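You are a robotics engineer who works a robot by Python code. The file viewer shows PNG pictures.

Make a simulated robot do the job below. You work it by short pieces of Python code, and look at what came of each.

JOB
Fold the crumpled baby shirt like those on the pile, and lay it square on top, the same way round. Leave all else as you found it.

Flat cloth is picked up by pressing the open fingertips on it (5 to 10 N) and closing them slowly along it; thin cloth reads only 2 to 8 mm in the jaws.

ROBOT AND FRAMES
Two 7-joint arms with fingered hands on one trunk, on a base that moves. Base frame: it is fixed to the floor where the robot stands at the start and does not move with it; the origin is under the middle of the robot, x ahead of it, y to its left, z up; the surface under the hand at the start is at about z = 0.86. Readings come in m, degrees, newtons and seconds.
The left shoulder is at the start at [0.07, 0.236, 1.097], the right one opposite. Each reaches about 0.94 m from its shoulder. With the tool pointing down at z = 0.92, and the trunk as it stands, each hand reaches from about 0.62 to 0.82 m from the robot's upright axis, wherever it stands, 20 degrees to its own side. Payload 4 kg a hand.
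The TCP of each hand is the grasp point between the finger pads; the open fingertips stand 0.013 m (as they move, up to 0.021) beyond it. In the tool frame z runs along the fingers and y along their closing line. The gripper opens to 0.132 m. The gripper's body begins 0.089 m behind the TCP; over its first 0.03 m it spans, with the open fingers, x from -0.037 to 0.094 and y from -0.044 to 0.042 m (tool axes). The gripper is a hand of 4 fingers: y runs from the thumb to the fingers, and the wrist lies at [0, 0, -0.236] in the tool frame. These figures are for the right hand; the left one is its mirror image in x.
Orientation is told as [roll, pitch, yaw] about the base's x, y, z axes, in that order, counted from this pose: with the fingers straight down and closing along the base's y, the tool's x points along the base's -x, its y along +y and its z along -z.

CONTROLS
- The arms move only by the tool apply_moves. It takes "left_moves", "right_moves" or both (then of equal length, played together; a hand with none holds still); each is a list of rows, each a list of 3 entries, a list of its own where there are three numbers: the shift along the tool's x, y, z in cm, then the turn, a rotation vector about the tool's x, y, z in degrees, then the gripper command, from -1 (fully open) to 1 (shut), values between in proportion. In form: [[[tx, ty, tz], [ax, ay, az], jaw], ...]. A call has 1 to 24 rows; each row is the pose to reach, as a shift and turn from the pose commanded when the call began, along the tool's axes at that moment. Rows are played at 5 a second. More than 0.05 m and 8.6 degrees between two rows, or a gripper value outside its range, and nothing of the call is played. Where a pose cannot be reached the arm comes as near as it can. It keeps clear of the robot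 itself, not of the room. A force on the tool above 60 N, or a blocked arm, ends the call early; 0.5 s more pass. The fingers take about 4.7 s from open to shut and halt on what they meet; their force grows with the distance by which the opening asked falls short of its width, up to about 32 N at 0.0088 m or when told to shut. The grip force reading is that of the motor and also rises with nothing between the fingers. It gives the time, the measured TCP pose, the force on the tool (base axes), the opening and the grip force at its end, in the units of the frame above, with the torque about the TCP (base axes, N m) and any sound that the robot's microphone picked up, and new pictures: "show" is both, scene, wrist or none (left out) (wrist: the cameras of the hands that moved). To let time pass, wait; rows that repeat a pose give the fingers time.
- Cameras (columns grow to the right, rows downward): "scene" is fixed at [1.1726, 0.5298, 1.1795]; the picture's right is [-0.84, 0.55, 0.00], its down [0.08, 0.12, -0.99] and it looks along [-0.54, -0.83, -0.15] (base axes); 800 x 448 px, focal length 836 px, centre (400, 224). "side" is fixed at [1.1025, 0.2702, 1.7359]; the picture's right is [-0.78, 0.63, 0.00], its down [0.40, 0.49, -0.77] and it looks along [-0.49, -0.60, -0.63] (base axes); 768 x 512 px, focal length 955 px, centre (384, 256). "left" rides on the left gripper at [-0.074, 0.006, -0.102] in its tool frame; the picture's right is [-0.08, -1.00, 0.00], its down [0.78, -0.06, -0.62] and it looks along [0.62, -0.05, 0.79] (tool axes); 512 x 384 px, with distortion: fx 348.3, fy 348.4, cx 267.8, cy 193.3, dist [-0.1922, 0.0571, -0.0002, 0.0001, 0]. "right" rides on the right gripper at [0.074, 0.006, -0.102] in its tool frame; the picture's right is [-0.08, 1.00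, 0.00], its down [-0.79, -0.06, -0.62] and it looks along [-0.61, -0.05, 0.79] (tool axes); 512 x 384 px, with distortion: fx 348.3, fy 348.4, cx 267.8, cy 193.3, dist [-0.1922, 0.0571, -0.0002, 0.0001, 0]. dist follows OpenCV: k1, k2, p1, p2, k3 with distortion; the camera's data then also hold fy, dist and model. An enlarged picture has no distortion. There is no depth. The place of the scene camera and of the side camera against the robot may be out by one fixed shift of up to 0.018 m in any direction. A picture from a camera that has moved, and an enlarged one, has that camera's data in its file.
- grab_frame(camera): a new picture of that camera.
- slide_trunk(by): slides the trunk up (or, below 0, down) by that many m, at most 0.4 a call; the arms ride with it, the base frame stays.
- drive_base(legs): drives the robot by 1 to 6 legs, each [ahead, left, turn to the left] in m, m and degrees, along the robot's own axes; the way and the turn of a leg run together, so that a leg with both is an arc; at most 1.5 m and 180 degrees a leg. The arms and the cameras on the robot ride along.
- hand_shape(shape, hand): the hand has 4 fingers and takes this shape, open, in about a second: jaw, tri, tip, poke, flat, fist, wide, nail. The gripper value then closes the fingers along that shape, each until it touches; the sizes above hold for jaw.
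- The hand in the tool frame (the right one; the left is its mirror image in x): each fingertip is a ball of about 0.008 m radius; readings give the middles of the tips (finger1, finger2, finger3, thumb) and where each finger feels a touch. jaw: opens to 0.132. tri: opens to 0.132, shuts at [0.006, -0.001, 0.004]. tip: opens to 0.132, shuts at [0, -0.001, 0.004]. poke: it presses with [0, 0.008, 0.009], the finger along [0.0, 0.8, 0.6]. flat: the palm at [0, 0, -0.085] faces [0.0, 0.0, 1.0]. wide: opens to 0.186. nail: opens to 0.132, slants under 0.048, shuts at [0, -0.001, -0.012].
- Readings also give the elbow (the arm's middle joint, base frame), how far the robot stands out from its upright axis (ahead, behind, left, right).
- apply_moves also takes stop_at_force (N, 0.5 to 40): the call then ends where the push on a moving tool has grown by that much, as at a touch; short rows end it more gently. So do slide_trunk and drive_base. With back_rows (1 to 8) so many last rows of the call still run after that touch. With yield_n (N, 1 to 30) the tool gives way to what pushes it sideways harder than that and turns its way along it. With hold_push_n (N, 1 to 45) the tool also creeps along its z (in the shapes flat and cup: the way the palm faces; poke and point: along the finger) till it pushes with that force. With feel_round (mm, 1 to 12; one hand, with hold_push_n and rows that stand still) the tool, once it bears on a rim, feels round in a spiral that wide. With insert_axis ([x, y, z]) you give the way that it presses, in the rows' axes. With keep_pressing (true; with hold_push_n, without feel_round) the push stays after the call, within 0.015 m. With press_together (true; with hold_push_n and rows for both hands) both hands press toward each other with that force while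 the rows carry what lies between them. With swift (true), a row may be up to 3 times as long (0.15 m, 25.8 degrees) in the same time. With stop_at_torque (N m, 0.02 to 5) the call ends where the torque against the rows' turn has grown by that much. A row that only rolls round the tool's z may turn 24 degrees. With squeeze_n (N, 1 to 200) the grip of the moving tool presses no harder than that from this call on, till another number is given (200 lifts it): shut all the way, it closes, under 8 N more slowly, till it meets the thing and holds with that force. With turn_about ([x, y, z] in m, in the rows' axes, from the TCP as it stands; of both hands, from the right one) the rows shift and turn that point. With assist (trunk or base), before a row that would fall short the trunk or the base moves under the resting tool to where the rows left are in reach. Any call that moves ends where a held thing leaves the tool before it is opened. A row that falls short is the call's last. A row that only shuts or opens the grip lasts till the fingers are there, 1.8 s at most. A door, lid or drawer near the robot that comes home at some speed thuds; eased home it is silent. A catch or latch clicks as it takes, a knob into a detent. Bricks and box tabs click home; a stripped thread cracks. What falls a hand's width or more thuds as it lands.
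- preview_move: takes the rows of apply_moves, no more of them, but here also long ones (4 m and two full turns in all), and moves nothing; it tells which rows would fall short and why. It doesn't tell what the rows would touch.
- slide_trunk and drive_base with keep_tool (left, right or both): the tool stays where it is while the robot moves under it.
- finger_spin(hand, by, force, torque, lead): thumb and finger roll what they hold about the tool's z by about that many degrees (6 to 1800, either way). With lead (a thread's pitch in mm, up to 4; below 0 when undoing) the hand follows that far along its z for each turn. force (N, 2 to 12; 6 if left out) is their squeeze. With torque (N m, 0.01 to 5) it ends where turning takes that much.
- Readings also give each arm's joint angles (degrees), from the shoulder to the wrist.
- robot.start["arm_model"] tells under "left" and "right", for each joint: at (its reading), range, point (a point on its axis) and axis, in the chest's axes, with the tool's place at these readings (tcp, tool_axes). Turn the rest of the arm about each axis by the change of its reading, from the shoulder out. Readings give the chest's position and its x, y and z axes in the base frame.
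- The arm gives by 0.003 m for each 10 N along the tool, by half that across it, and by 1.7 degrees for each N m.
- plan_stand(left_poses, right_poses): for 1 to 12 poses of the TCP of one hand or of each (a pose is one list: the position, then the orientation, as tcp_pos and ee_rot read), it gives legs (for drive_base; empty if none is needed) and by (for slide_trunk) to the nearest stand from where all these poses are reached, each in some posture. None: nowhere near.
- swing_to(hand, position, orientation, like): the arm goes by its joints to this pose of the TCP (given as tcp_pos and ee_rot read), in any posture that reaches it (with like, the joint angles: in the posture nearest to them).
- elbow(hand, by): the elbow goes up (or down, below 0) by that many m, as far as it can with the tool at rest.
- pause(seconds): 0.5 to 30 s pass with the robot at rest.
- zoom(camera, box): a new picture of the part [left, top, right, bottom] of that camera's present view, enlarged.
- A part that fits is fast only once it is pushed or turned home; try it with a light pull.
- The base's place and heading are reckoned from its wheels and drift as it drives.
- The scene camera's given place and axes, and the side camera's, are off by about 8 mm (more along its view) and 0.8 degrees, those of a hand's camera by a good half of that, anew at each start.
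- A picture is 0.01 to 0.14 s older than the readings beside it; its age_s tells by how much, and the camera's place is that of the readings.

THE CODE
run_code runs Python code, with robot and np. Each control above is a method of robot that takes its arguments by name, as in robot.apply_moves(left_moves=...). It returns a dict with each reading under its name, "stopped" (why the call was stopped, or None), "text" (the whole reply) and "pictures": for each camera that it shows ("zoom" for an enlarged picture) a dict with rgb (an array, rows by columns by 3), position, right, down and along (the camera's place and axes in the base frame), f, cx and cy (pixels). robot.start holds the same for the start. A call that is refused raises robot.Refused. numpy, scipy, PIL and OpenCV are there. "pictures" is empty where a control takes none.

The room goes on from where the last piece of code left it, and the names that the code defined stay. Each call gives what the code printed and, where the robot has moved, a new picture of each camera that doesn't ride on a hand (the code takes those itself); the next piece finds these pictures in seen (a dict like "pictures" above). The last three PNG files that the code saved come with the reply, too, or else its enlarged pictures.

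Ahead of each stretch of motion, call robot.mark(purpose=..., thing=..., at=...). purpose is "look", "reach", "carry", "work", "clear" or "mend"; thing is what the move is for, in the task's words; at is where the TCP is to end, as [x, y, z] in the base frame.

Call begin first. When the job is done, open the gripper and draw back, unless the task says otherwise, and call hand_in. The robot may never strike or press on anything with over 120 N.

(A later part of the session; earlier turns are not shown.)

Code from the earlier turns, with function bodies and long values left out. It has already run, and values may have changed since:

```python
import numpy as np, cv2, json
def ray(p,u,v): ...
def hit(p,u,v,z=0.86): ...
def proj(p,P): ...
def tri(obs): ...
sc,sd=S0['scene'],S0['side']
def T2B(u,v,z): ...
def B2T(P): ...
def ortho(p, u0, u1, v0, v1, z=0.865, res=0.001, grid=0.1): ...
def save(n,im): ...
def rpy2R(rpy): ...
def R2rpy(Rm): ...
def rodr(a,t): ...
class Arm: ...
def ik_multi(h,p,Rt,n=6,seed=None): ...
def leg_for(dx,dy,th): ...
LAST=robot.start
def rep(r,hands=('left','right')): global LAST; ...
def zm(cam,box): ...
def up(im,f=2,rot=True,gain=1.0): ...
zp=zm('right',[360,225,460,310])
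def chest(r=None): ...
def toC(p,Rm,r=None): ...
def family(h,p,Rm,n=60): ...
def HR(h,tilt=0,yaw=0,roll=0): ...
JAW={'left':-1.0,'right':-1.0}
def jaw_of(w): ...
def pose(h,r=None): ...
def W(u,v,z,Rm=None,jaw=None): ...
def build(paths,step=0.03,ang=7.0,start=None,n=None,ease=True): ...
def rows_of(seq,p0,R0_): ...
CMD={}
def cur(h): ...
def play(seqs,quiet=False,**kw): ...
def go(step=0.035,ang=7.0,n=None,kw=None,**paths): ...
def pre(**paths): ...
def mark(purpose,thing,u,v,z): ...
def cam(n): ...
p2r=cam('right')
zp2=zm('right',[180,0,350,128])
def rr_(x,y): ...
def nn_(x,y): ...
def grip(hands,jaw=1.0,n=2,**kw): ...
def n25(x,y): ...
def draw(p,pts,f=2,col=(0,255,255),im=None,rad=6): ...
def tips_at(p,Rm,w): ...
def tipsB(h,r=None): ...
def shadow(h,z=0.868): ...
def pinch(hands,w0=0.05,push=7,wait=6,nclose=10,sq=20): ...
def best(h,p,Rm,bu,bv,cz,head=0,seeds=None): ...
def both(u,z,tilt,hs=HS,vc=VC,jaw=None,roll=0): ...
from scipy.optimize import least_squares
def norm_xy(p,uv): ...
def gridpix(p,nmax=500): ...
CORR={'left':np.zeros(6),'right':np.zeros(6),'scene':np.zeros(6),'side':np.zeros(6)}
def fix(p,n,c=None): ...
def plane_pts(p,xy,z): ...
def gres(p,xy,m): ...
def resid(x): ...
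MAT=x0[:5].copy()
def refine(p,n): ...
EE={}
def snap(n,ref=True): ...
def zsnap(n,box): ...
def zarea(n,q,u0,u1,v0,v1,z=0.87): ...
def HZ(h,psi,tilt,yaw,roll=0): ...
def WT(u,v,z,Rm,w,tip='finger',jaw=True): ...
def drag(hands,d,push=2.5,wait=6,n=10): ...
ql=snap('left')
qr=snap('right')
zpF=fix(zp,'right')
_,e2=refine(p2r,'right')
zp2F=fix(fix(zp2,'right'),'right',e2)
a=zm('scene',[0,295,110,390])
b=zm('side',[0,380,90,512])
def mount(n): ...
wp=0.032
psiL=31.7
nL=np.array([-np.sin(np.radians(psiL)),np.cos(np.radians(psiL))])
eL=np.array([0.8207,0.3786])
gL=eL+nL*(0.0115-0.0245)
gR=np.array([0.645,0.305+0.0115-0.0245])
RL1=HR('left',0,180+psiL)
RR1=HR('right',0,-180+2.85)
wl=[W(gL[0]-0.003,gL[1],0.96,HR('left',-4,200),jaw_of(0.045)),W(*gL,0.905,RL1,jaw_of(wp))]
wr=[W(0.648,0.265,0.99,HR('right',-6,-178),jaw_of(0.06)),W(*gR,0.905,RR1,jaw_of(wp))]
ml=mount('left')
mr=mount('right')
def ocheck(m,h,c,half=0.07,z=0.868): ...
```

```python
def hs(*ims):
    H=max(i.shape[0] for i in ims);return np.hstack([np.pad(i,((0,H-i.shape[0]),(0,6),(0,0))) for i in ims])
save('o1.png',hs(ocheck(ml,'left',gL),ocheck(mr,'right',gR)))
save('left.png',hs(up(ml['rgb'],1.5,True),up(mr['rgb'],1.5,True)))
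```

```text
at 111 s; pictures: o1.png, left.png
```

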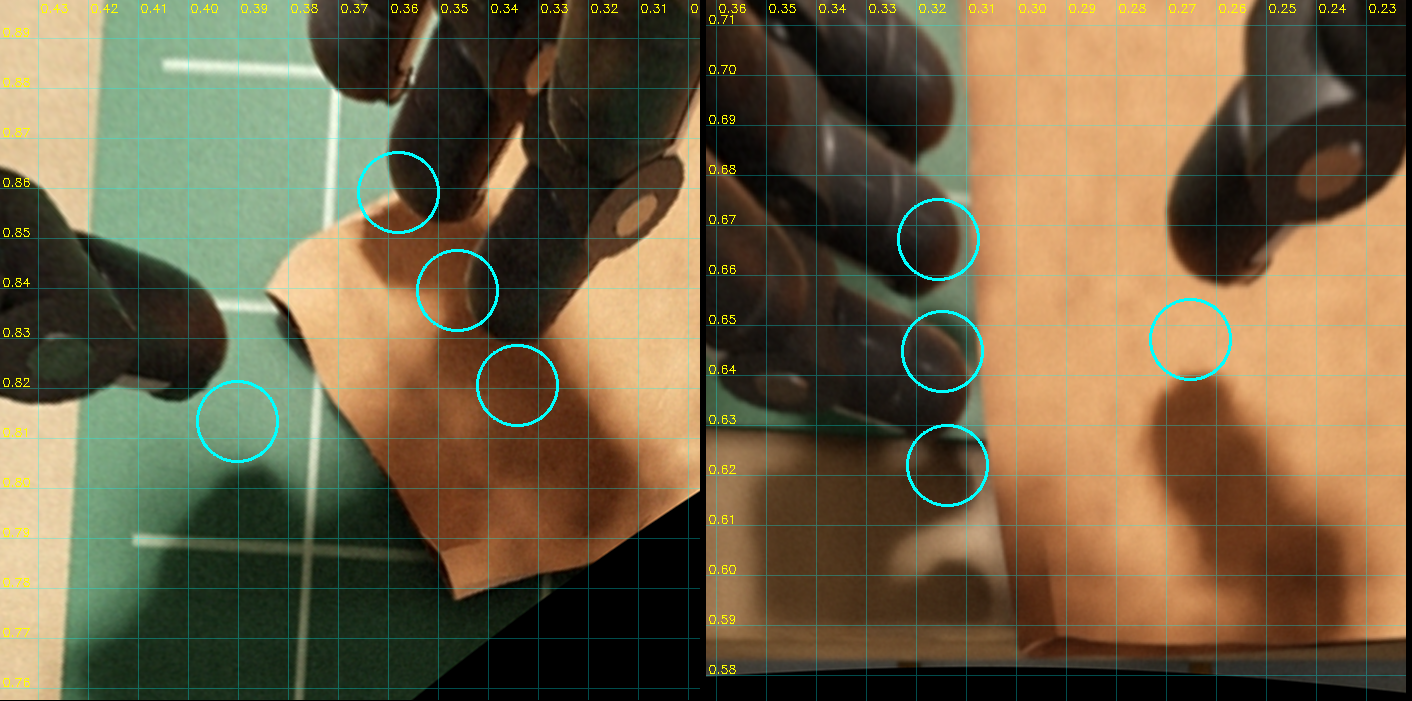

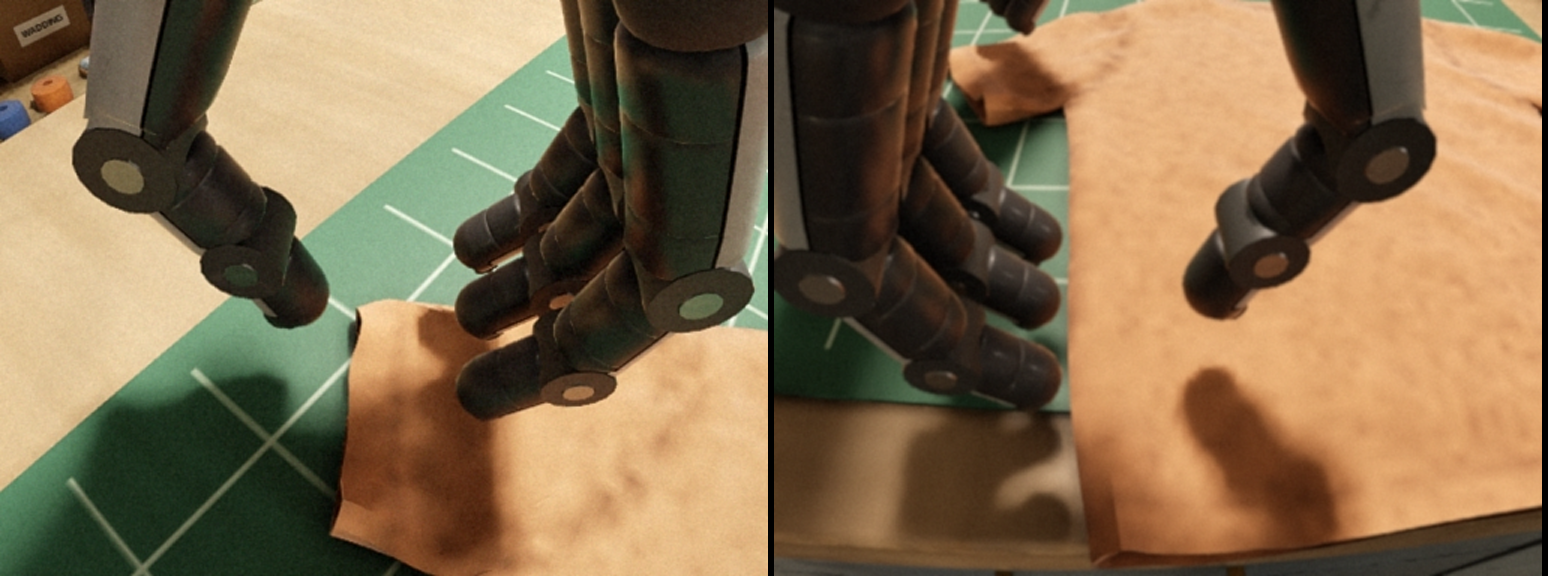

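```python
gL2=gL-nL*0.003+np.array([0.001,0]);gR2=gR+np.array([0,0.003])
r=go(left=[W(*gL2,0.879,RL1)],right=[W(*gR2,0.879,RR1)],step=0.012)
def pinch2(sh,push=5,wait=6,nclose=9,sq=10):
    seqs={}
    for h,d in sh.items():
        p,Rm=pose(h);CMD.pop(h,None);j0=JAW[h];f=np.r_[np.zeros(wait),np.linspace(0,1,nclose+1)[1:],1]
        seqs[h]=[(p+T2B(d[0],d[1],0)*x,Rm,j0+(1-j0)*x) for x in f]
    r=play(seqs,hold_push_n=push,squeeze_n=sq)
    for h in sh: CMD.pop(h,None);print(h,r[h+'_fingertips'])
    return r
mark('work','baby shirt left side',gR2[0],gR2[1]-0.015,0.875)
r=pinch2({'left':-nL*0.016,'right':np.array([0.0008,-0.015])})
ml=mount('left');mr=mount('right');save('left.png',hs(up(ml['rgb'],1.5,True),up(mr['rgb'],1.5,True)))
a=zm('left',[180,100,360,235]);b=zm('right',[180,100,360,235]);save('z1.png',hs(up(a['rgb'],1.5,True),up(b['rgb'],1.5,True)))
```

```text
t 111.9 stopped None base [0.2674, 0.0607, -20.6] chest z 1.3257
  left uvz [0.8304 0.3646 0.8791] rpyT [   0.1   -0.2 -148.3] F [-0.1, -0.1, 0.9] open 0.0342 gf 0.1 q [  93.   28. -121.   78.  -61.    8.   84.]
  right uvz [0.6453 0.295  0.8789] rpyT [ 0.  -0.3  2.9] F [0.0, -0.3, -0.2] open 0.0309 gf 0.1 q [  92.  -18. -118.   81.  -62.    5.   96.]
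  >> ["left joints allow a turn about the tool's z of: [270.0, -100.0]", "right joints allow a turn about the tool's z of: [90.0, -270.0]"]
t 115.6 stopped None base [0.2674, 0.0608, -20.6] chest z 1.3255
  left uvz [0.8384 0.3509 0.8766] rpyT [   0.2   -0.1 -148.3] F [0.0, 0.6, 5.4] open 0.009 gf 9.9 q [  92.   26. -120.   75.  -62.    9.   84.]
  right uvz [0.6453 0.2808 0.8748] rpyT [ 0.2 -0.3  2.9] F [0.2, 0.8, 5.0] open 0.0093 gf 9.9 q [  91.  -15. -118.   83.  -62.    4.   96.]
  >> ["left joints allow a turn about the tool's z of: [270.0, -100.0]", "right joints allow a turn about the tool's z of: [90.0, -280.0]"]
left [[-0.0233, 0.0073, 0.003], [0.0, 0.0083, 0.0043], [0.0233, 0.0079, 0.0039], [0.0, -0.0077, 0.0011]]
right [[0.0229, 0.0092, 0.0032], [0.0003, 0.0121, 0.0041], [-0.0233, 0.0081, 0.0034], [-0.0002, -0.0068, 0.0006]]
at 117 s; pictures: scene, side, left.png, z1.png
```

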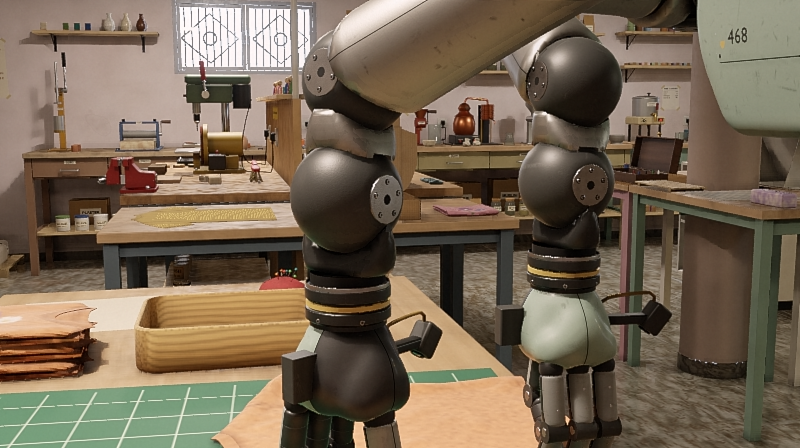

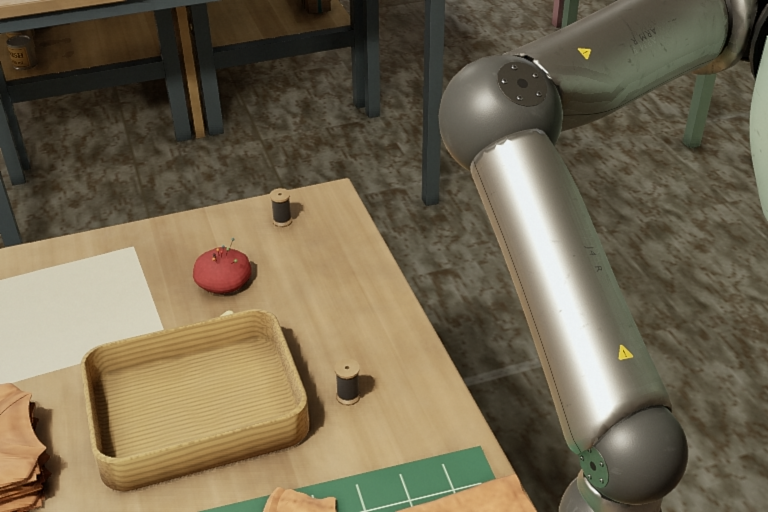

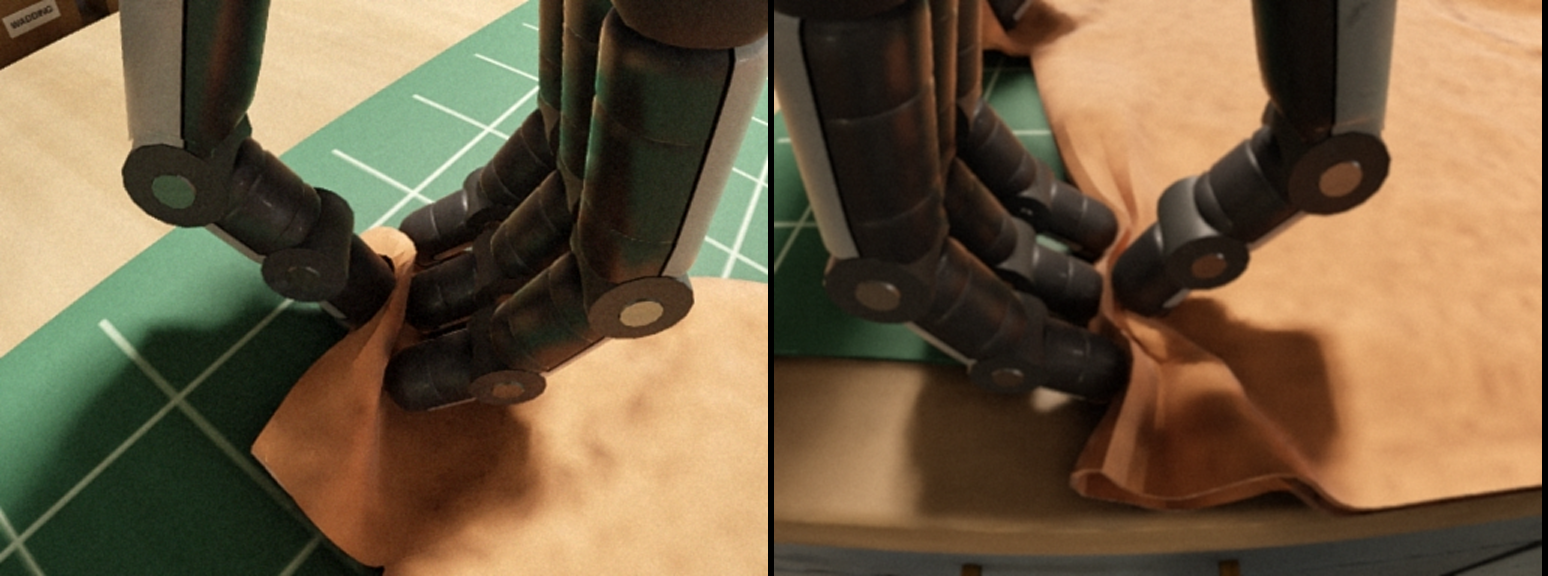

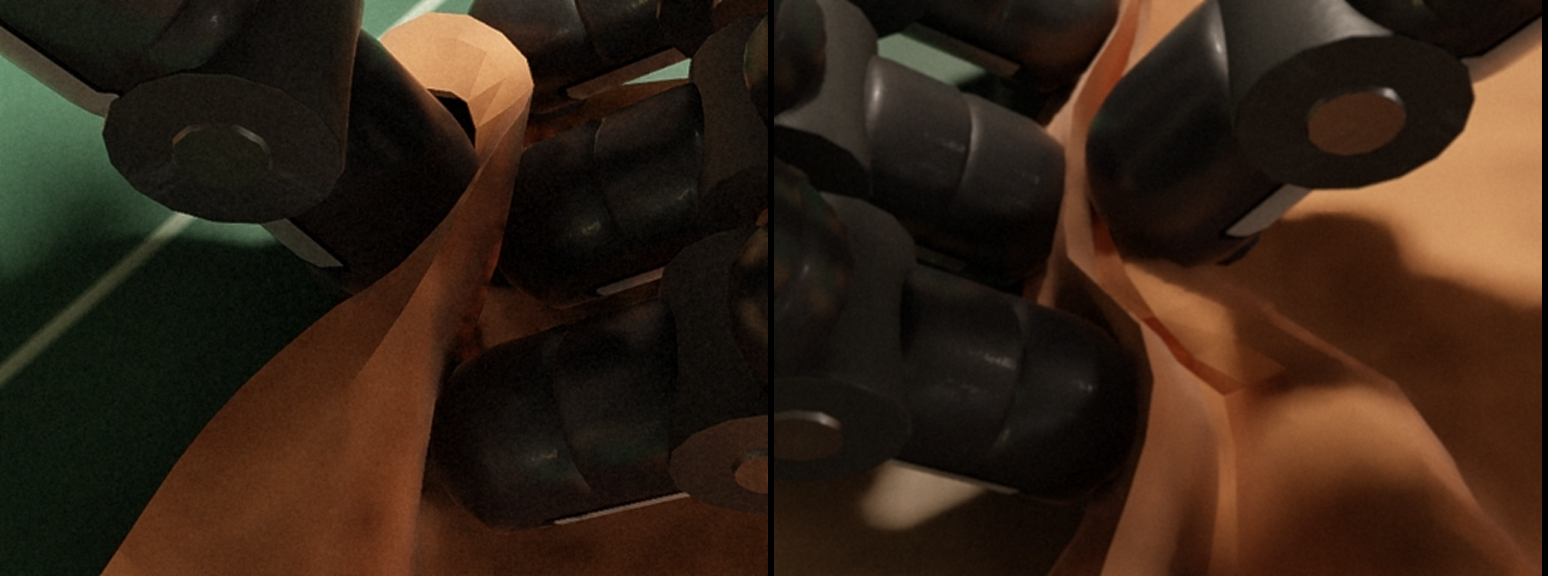

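```python
def arc(h,end,H,Rfun,n=6):
    p0=B2T(pose(h)[0]);end=np.array(end);out=[]
    for k in range(1,n+1):
        th=np.pi*k/n;f=(1-np.cos(th))/2;p=p0+(end-p0)*f;p[2]+=H*np.sin(th)
        out.append(W(*p,Rfun(0.5*(f+k/n))))
    return out
wl=arc('left',(0.846,0.166,0.889),0.07,lambda f:HR('left',0,180+psiL-58*f,8*f))
wr=arc('right',(0.648,0.228,0.887),0.018,lambda f:HR('right',0,-177.15,18*f))
mark('work','baby shirt left side',0.846,0.166,0.889)
r=go(left=wl,right=wr,step=0.016,ang=5)
ml=snap('left');mr=snap('right');save('left.png',hs(up(ml['rgb'],1.5,True),up(mr['rgb'],1.5,True)))
a=zm('scene',[200,268,520,448]);save('z3.png',up(a['rgb'],1.5,False))
```

```text
t 121.6 stopped None base [0.2674, 0.0607, -20.6] chest z 1.3258
  left uvz [0.8462 0.1665 0.8857] rpyT [ -7.5  -3.6 154.2] F [0.0, 0.0, -0.1] open 0.0042 gf 9.7 q [  91.   -9. -128.   52.  -67.   19.   38.]
  right uvz [0.6477 0.2269 0.8853] rpyT [18.1 -0.9  2.5] F [0.1, 0.1, 0.3] open 0.0009 gf 10.2 q [  90.    9. -117.  105.  -45.   -7.   88.]
  >> ["left joints allow a turn about the tool's z of: [220.0, -150.0]", "right joints allow a turn about the tool's z of: [100.0, -280.0]"]
at 122 s; pictures: scene, side, left.png, z3.png
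```

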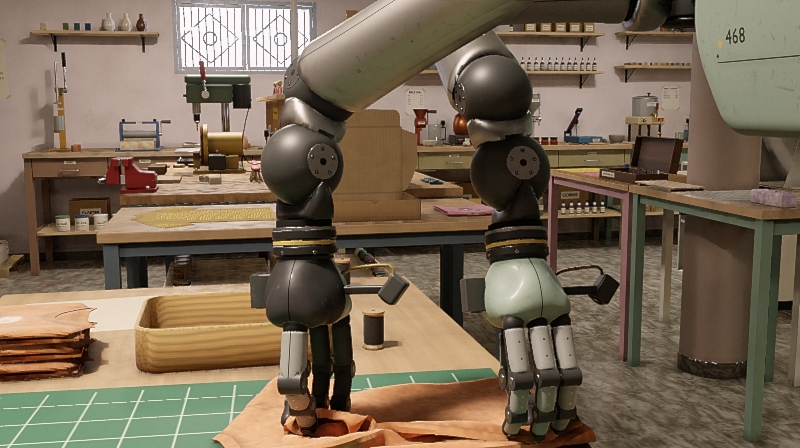

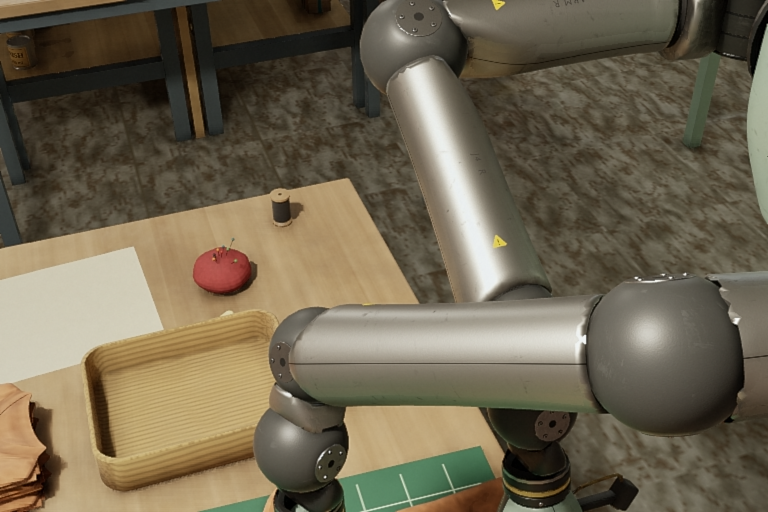

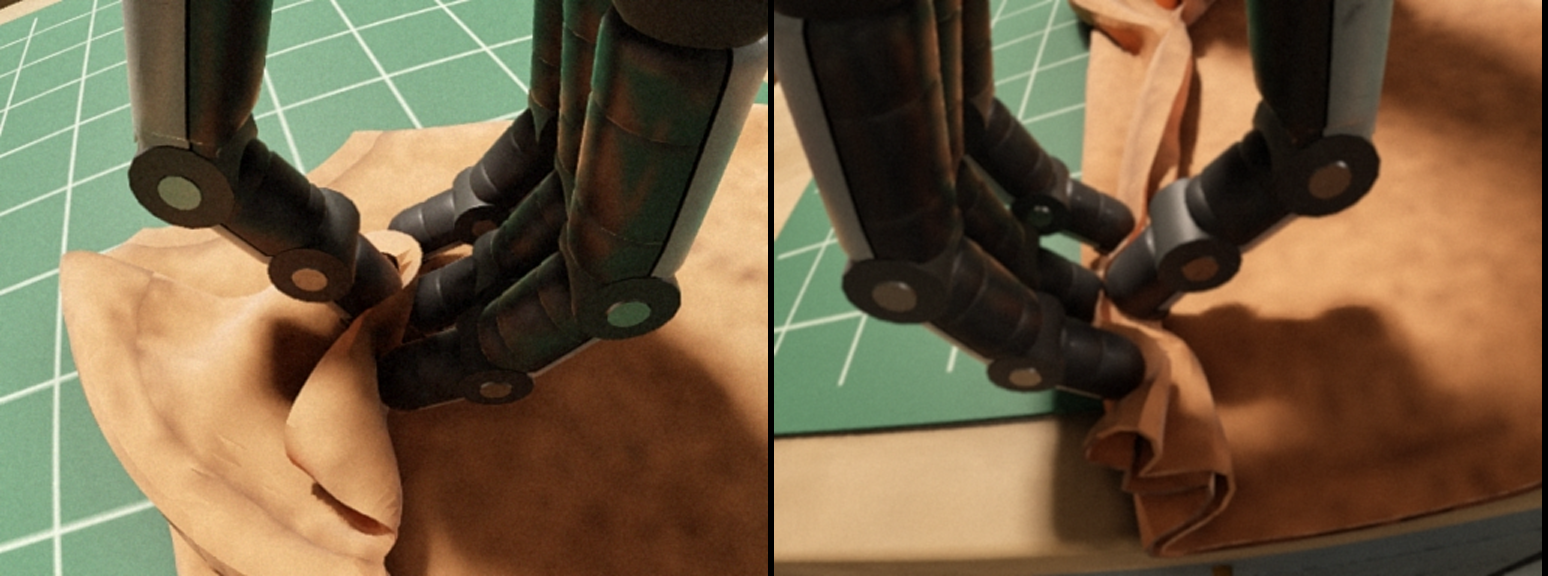

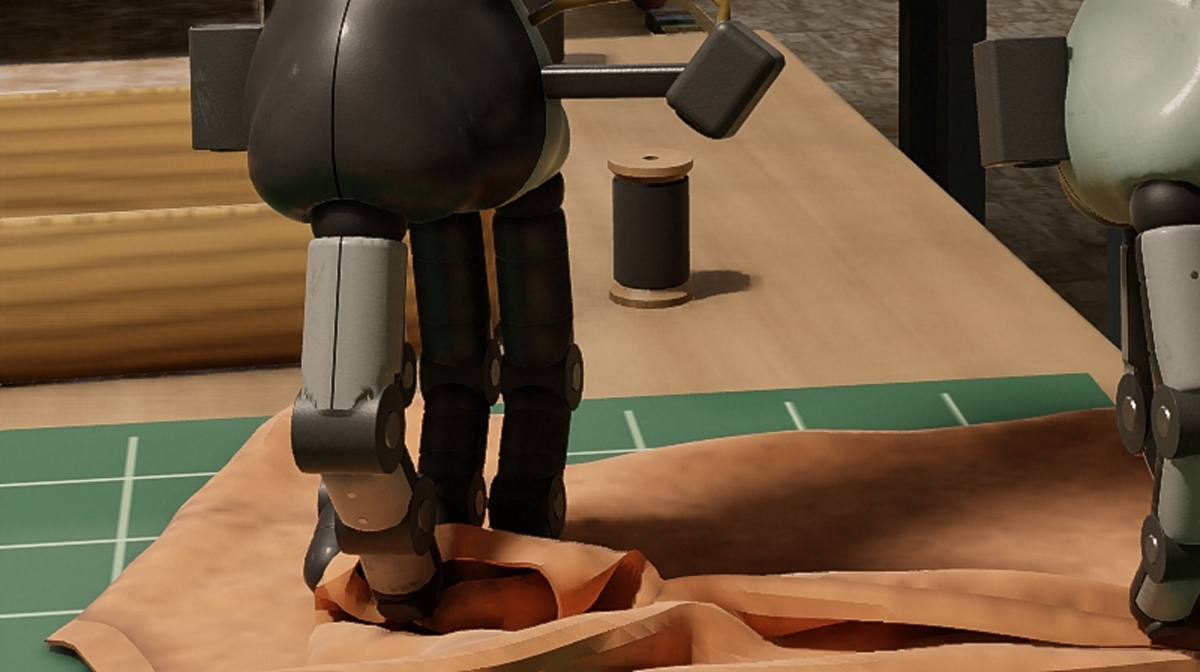

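```python
print(EE)
save('o1.png',hs(ortho(mr,0.57,0.87,0.08,0.34,z=0.872,res=0.0004,grid=0.02),ortho(ml,0.76,0.98,0.05,0.32,z=0.872,res=0.0004,grid=0.02)))
b=zm('right',[150,0,370,165]);save('z1.png',up(b['rgb'],2,True,1.5))
a=zm('scene',[380,348,620,448]);save('z3.png',up(a['rgb'],1.7,False,1.3))
```

```text
{'left': array([ 0.0044, -0.0004, -0.0018, -0.0045,  0.0084,  0.0043]), 'right': array([-0.0017,  0.0034,  0.0004, -0.003 ,  0.0002, -0.0007])}
at 122 s; pictures: o1.png, z1.png, z3.png
```

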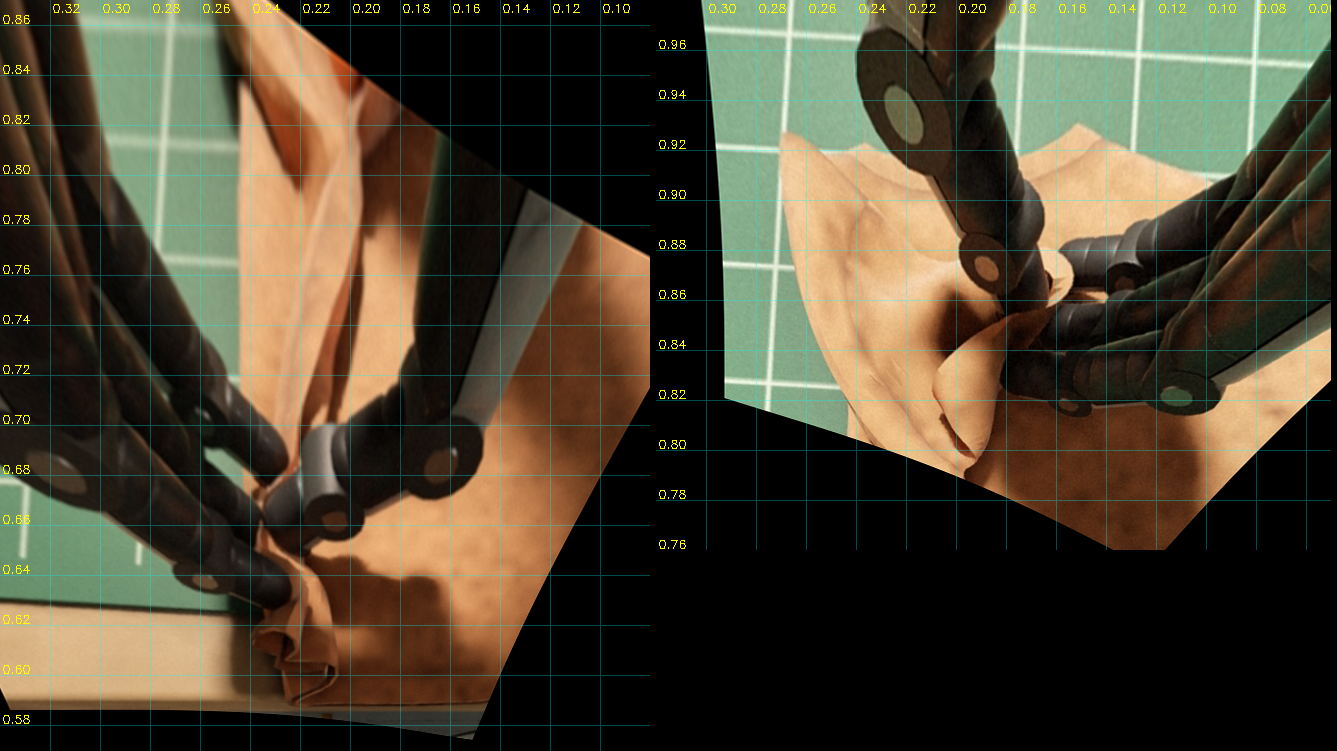

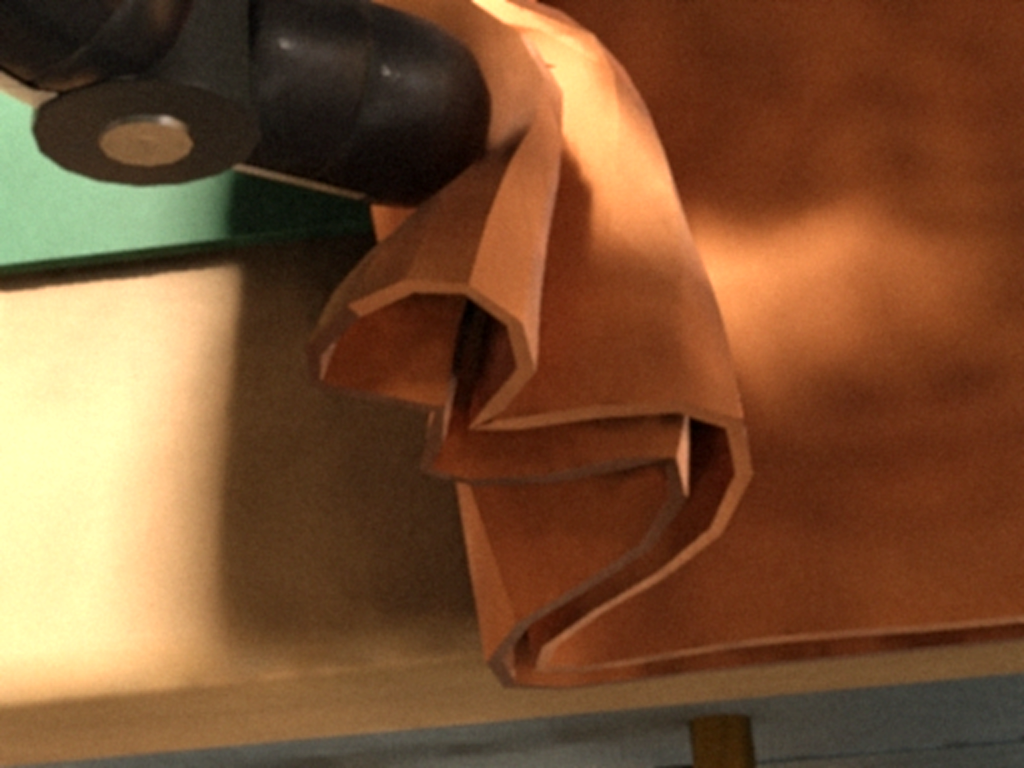

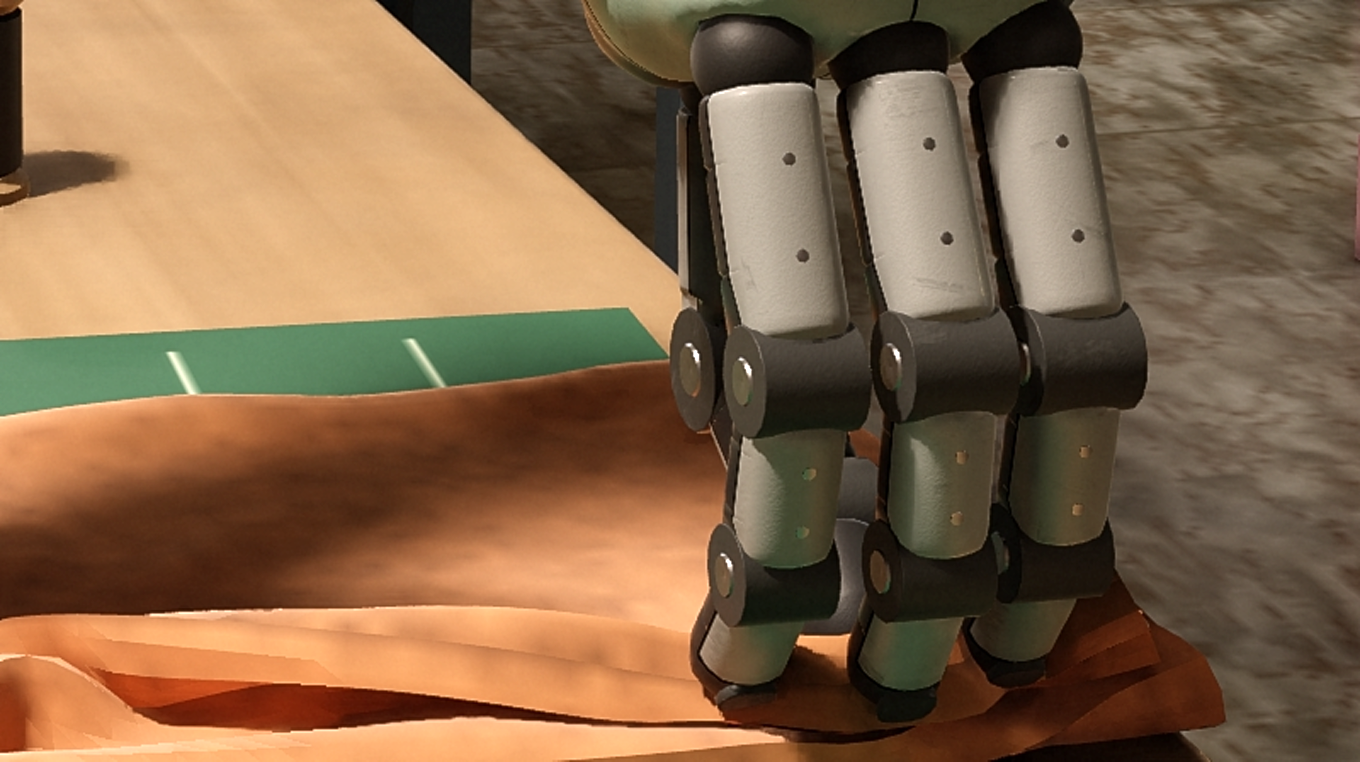

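```python
mark('mend','baby shirt left side',0.838,0.338,0.93)
wl=[W(0.843,0.235,0.955,HR('left',0,176,4)),W(0.838,0.338,0.928,HR('left',0,205,0))]
wr=[W(0.647,0.255,0.912,HR('right',0,-177.15,8)),W(0.646,0.289,0.898,HR('right',0,-177.15,0))]
r=go(left=wl,right=wr,step=0.016,ang=5)
ml=snap('left');mr=snap('right');save('left.png',hs(up(ml['rgb'],1.5,True),up(mr['rgb'],1.5,True)))
b=zm('right',[150,0,410,195]);save('z1.png',up(b['rgb'],2,True,1.4))
```

```text
t 125.6 stopped None base [0.2674, 0.0607, -20.6] chest z 1.3266
  left uvz [0.8393 0.3372 0.9274] rpyT [  -0.1   -0.1 -155.4] F [-0.1, 0.0, -0.1] open 0.0042 gf 10.1 q [  94.   27. -113.   78.  -70.    8.   77.]
  right uvz [0.6461 0.2897 0.8975] rpyT [-0.1  0.1  2.8] F [0.1, -0.2, -0.2] open 0.0009 gf 10.2 q [  93.  -16. -116.   83.  -64.    6.   96.]
  >> ["left joints allow a turn about the tool's z of: [260.0, -100.0]", "right joints allow a turn about the tool's z of: [80.0, -90.0]"]
at 126 s; pictures: scene, side, left.png, z1.png
```

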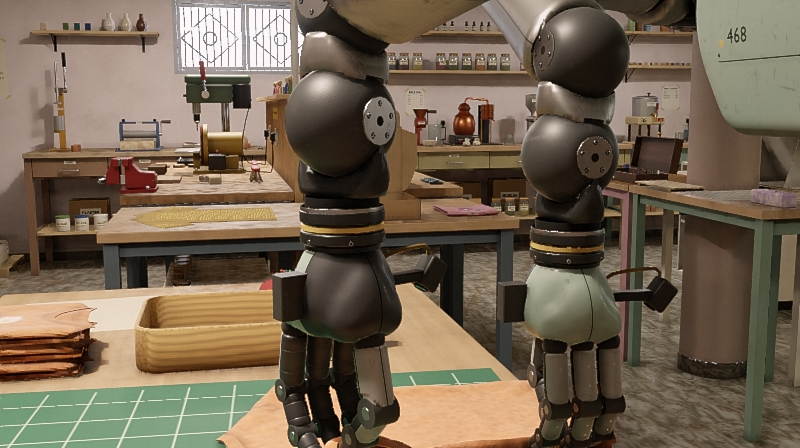

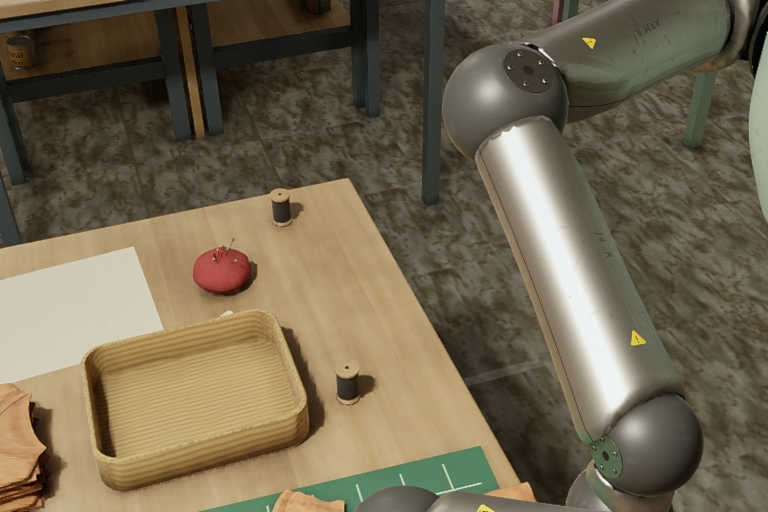

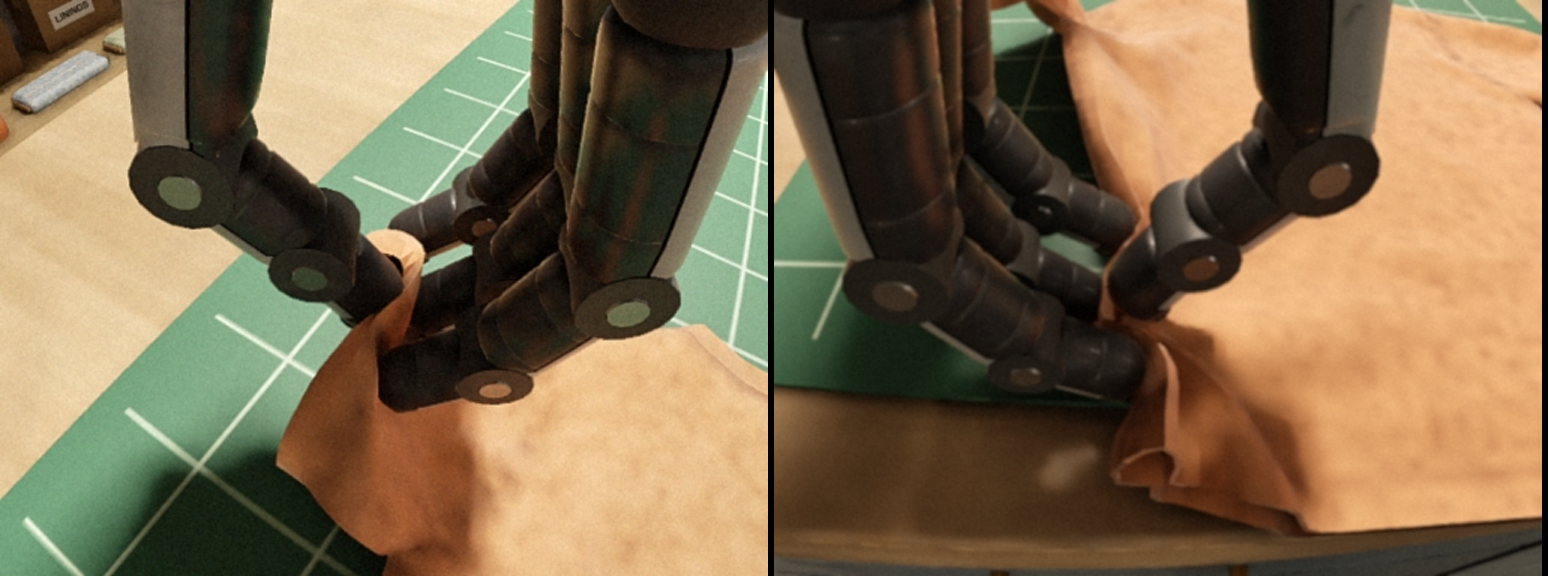

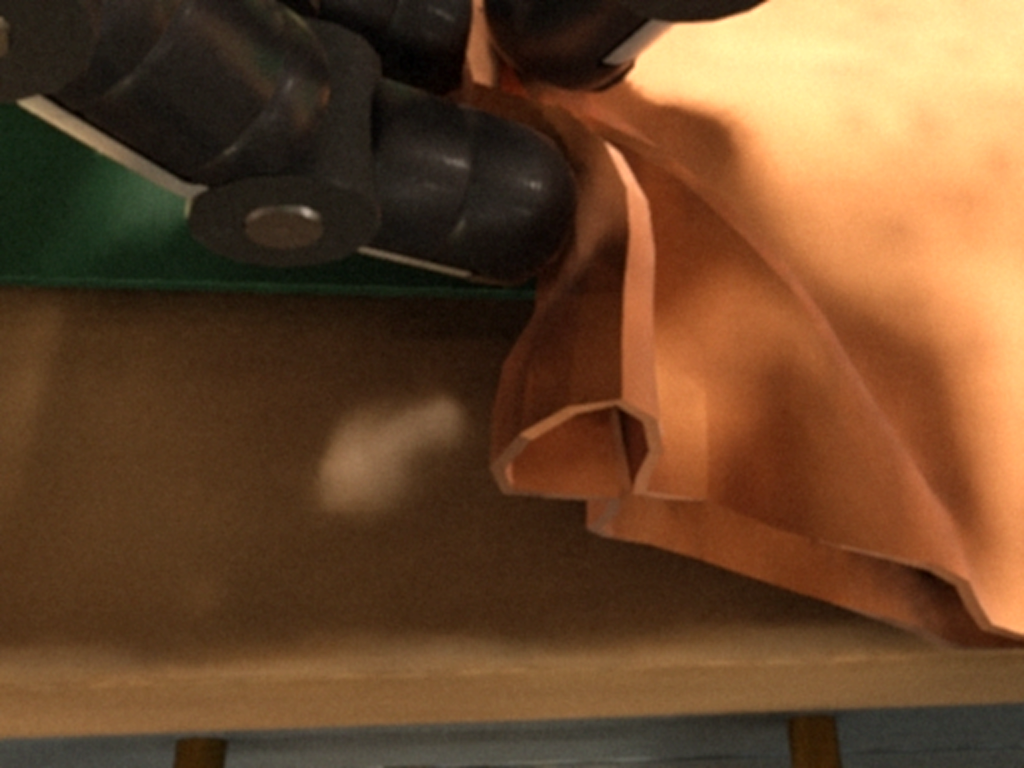

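```python
c0=B2T(hit(sc,492,368.5,0.864));print('corner raw',c0)
xyS=norm_xy(sc,gridpix(sc,1500));print(len(xyS))
known=[(T2B(0.615,-0.001,0.864),(492,368.3))]
def fS(e):
    q=fix(sc,'scene',e);out=[gres(q,xyS,MAT)/0.001*0.1,e[:3]/0.012,e[3:]/0.015]
    for P,px in known: out.append((proj(q,P)[0,:2]-px)/0.7)
    return np.concatenate(out)
e=np.zeros(6)
e=least_squares(lambda e:np.r_[e[:3]/0.012,e[3:]/0.015,(proj(fix(sc,'scene',e),known[0][0])[0,:2]-known[0][1])/0.3],e,x_scale=0.01).x
for fs in (1,0.3): e=least_squares(fS,e,loss='soft_l1',f_scale=fs,x_scale=0.01).x
print(e[:3],np.degrees(e[3:]),np.median(np.abs(gres(fix(sc,'scene',e),xyS,MAT))));CORR['scene']=e
scF=fix(sc,'scene')
print('pile neck pts px',proj(scF,[T2B(1.0751,-0.1257,0.9081),T2B(1.0848,-0.2109,0.9102)]))
s=fix(cam('scene'),'scene');zs=fix(zm('scene',[200,300,620,448]),'scene')
save('o1.png',hs(ortho(zs,0.56,0.98,-0.05,0.25,z=0.868,res=0.0005,grid=0.05),ortho(mr,0.56,0.98,0.02,0.36,z=0.868,res=0.0005,grid=0.05),ortho(ml,0.56,0.98,0.1,0.36,z=0.868,res=0.0005,grid=0.05)))
```

```text
corner raw [ 0.5934 -0.0125  0.864 ]
1500
[ 0.0026  0.0087 -0.0077] [ 0.2478 -1.0962  0.0906] 0.0002204745425579644
pile neck pts px [[ 93.7993 327.9818   1.0056]
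 [ 95.2637 309.985    1.0858]]
at 126 s; pictures: o1.png
```

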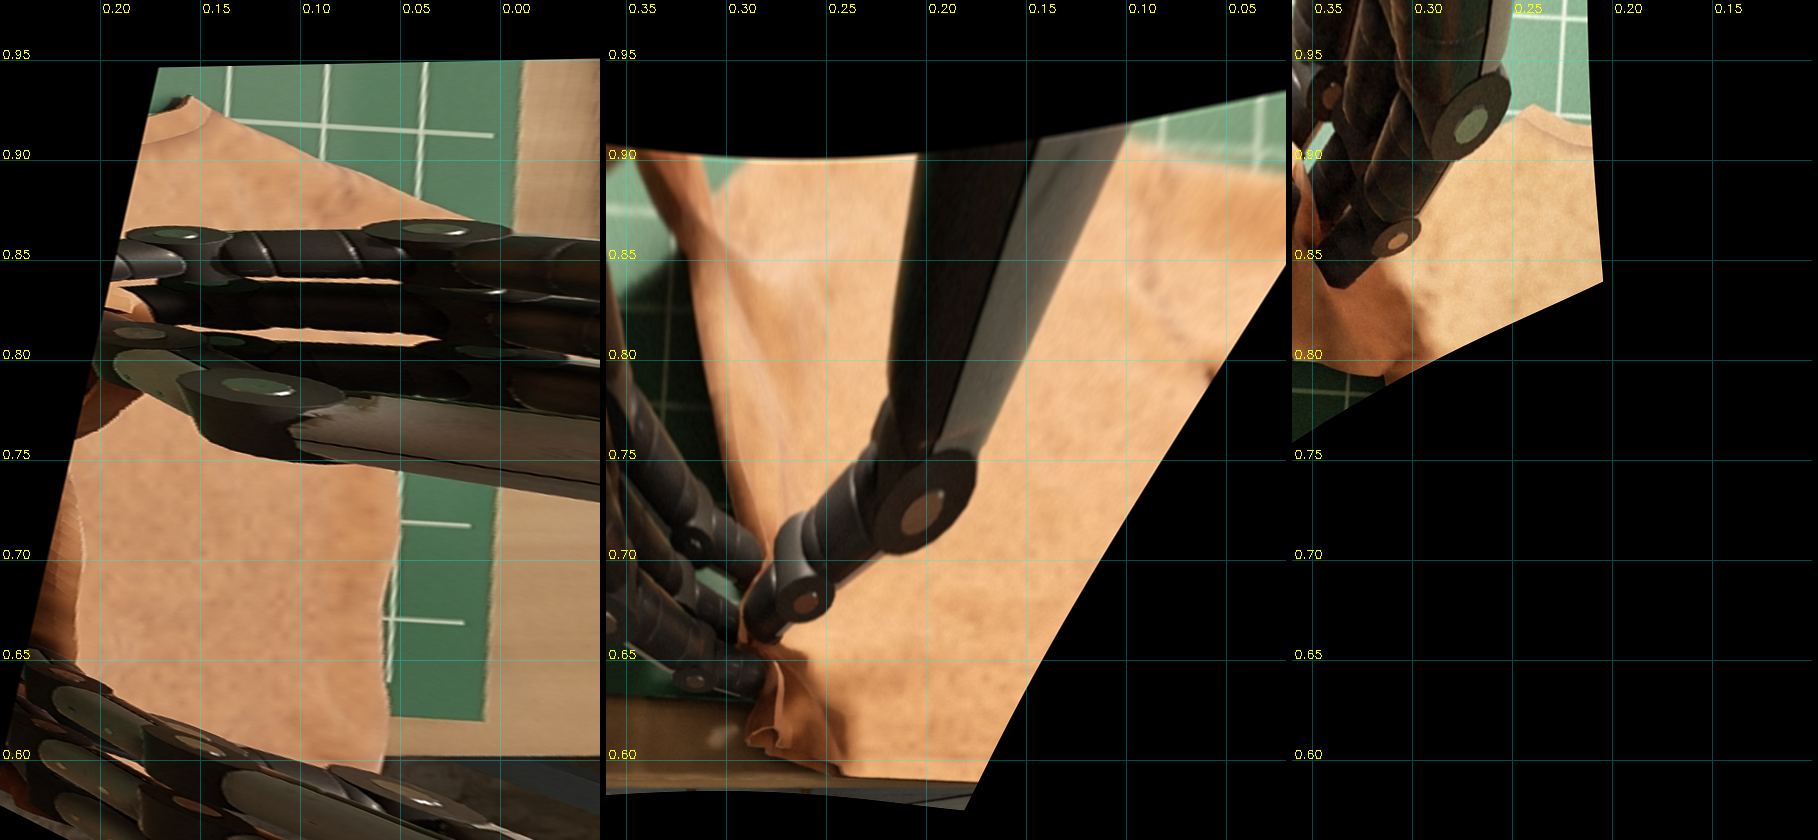

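```python
wl=[W(0.840,0.305,0.957,HR('left',0,195,6)),W(0.842,0.266,0.969,HR('left',0,182,12)),W(0.845,0.205,0.945,HR('left',0,166,18)),W(0.846,0.174,0.897,HR('left',0,157,20))]
wr=[W(0.645,0.279,0.903,HR('right',0,-178,16)),W(0.644,0.264,0.907,HR('right',0,-178,33)),W(0.643,0.246,0.907,HR('right',0,-178,50)),W(0.643,0.234,0.903,HR('right',0,-178,58))]
pre(left=wl,right=wr)
for h,ww in (('left',wl[1]),('left',wl[2]),('left',wl[3]),('right',wr[3])): print(h,best(h,ww[0],ww[1],0.23,0.148,1.326,seeds=(LAST[h+'_joint angles'],)))
```

```text
preview: every row is in reach
left fingertips at the last pose, as now bent (base frame): [[0.836, -0.112, 0.897], [0.849, -0.131, 0.89], [0.869, -0.143, 0.89], [0.859, -0.121, 0.899]]
right fingertips at the last pose, as now bent (base frame): [[0.664, 0.011, 0.904], [0.687, 0.01, 0.909], [0.707, -0.005, 0.904], [0.684, -0.002, 0.898]]
left (9, array([ 101,    4, -124,   68,  -75,   17,   64]))
left (4, array([  94,  -13, -128,   47,  -80,   20,   44]))
left (-5, array([  86,  -22, -135,   32,  -78,   23,   33]))
right (37, array([  64,   38, -105,  107,  -14,    3,   51]))
at 126 s; pictures: scene, side
```

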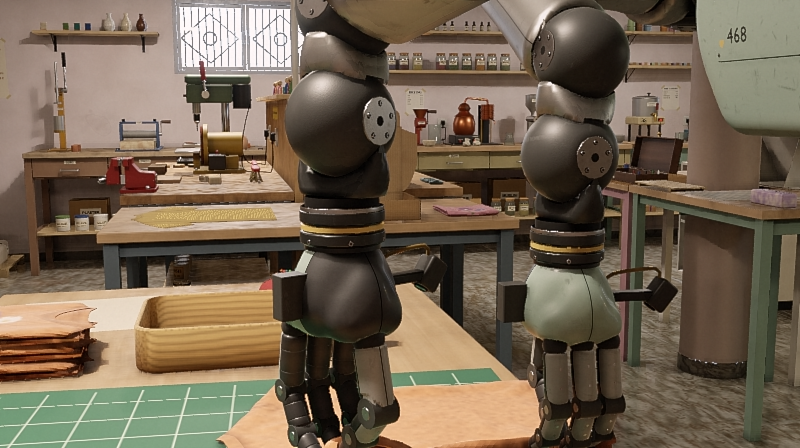

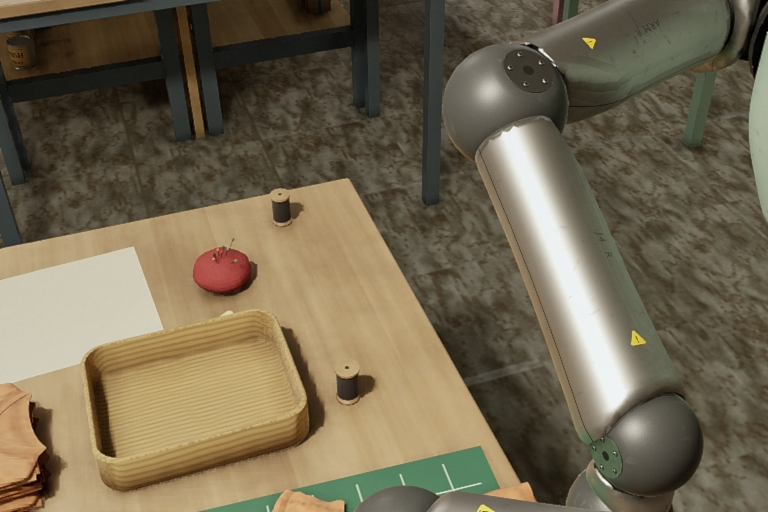

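```python
wl=[W(0.840,0.305,0.957,HR('left',1,195,5)),W(0.842,0.266,0.969,HR('left',3,182,10)),W(0.845,0.205,0.945,HR('left',6,166,14)),W(0.846,0.174,0.897,HR('left',8,157,16))]
mark('work','baby shirt left side',0.846,0.174,0.897)
r=go(left=wl,right=wr,step=0.016,ang=4.5)
ml=snap('left');mr=snap('right');save('left.png',hs(up(ml['rgb'],1.5,True),up(mr['rgb'],1.5,True)))
b=zm('right',[130,0,390,195]);save('z1.png',up(b['rgb'],2,True,1.3))
save('o1.png',hs(ortho(mr,0.57,0.95,0.12,0.36,z=0.872,res=0.0005,grid=0.02),ortho(ml,0.76,0.98,0.05,0.32,z=0.872,res=0.0004,grid=0.02)))
```

```text
t 130.4 stopped None base [0.2674, 0.0607, -20.6] chest z 1.3248
  left uvz [0.8465 0.1746 0.8981] rpyT [-17.7   0.9 155.9] F [0.1, 0.1, -0.1] open 0.0042 gf 10.0 q [  94.  -10. -128.   59.  -70.   10.   48.]
  right uvz [0.6429 0.2333 0.9032] rpyT [58.  -1.7  1.1] F [-0.3, 0.1, 0.2] open 0.0009 gf 9.8 q [  73.   35. -117.  108.   -6.    3.   56.]
  >> ["left joints allow a turn about the tool's z of: [230.0, -130.0]", "right joints allow a turn about the tool's z of: [130.0, -240.0]"]
at 131 s; pictures: scene, side, left.png, z1.png, o1.png
```

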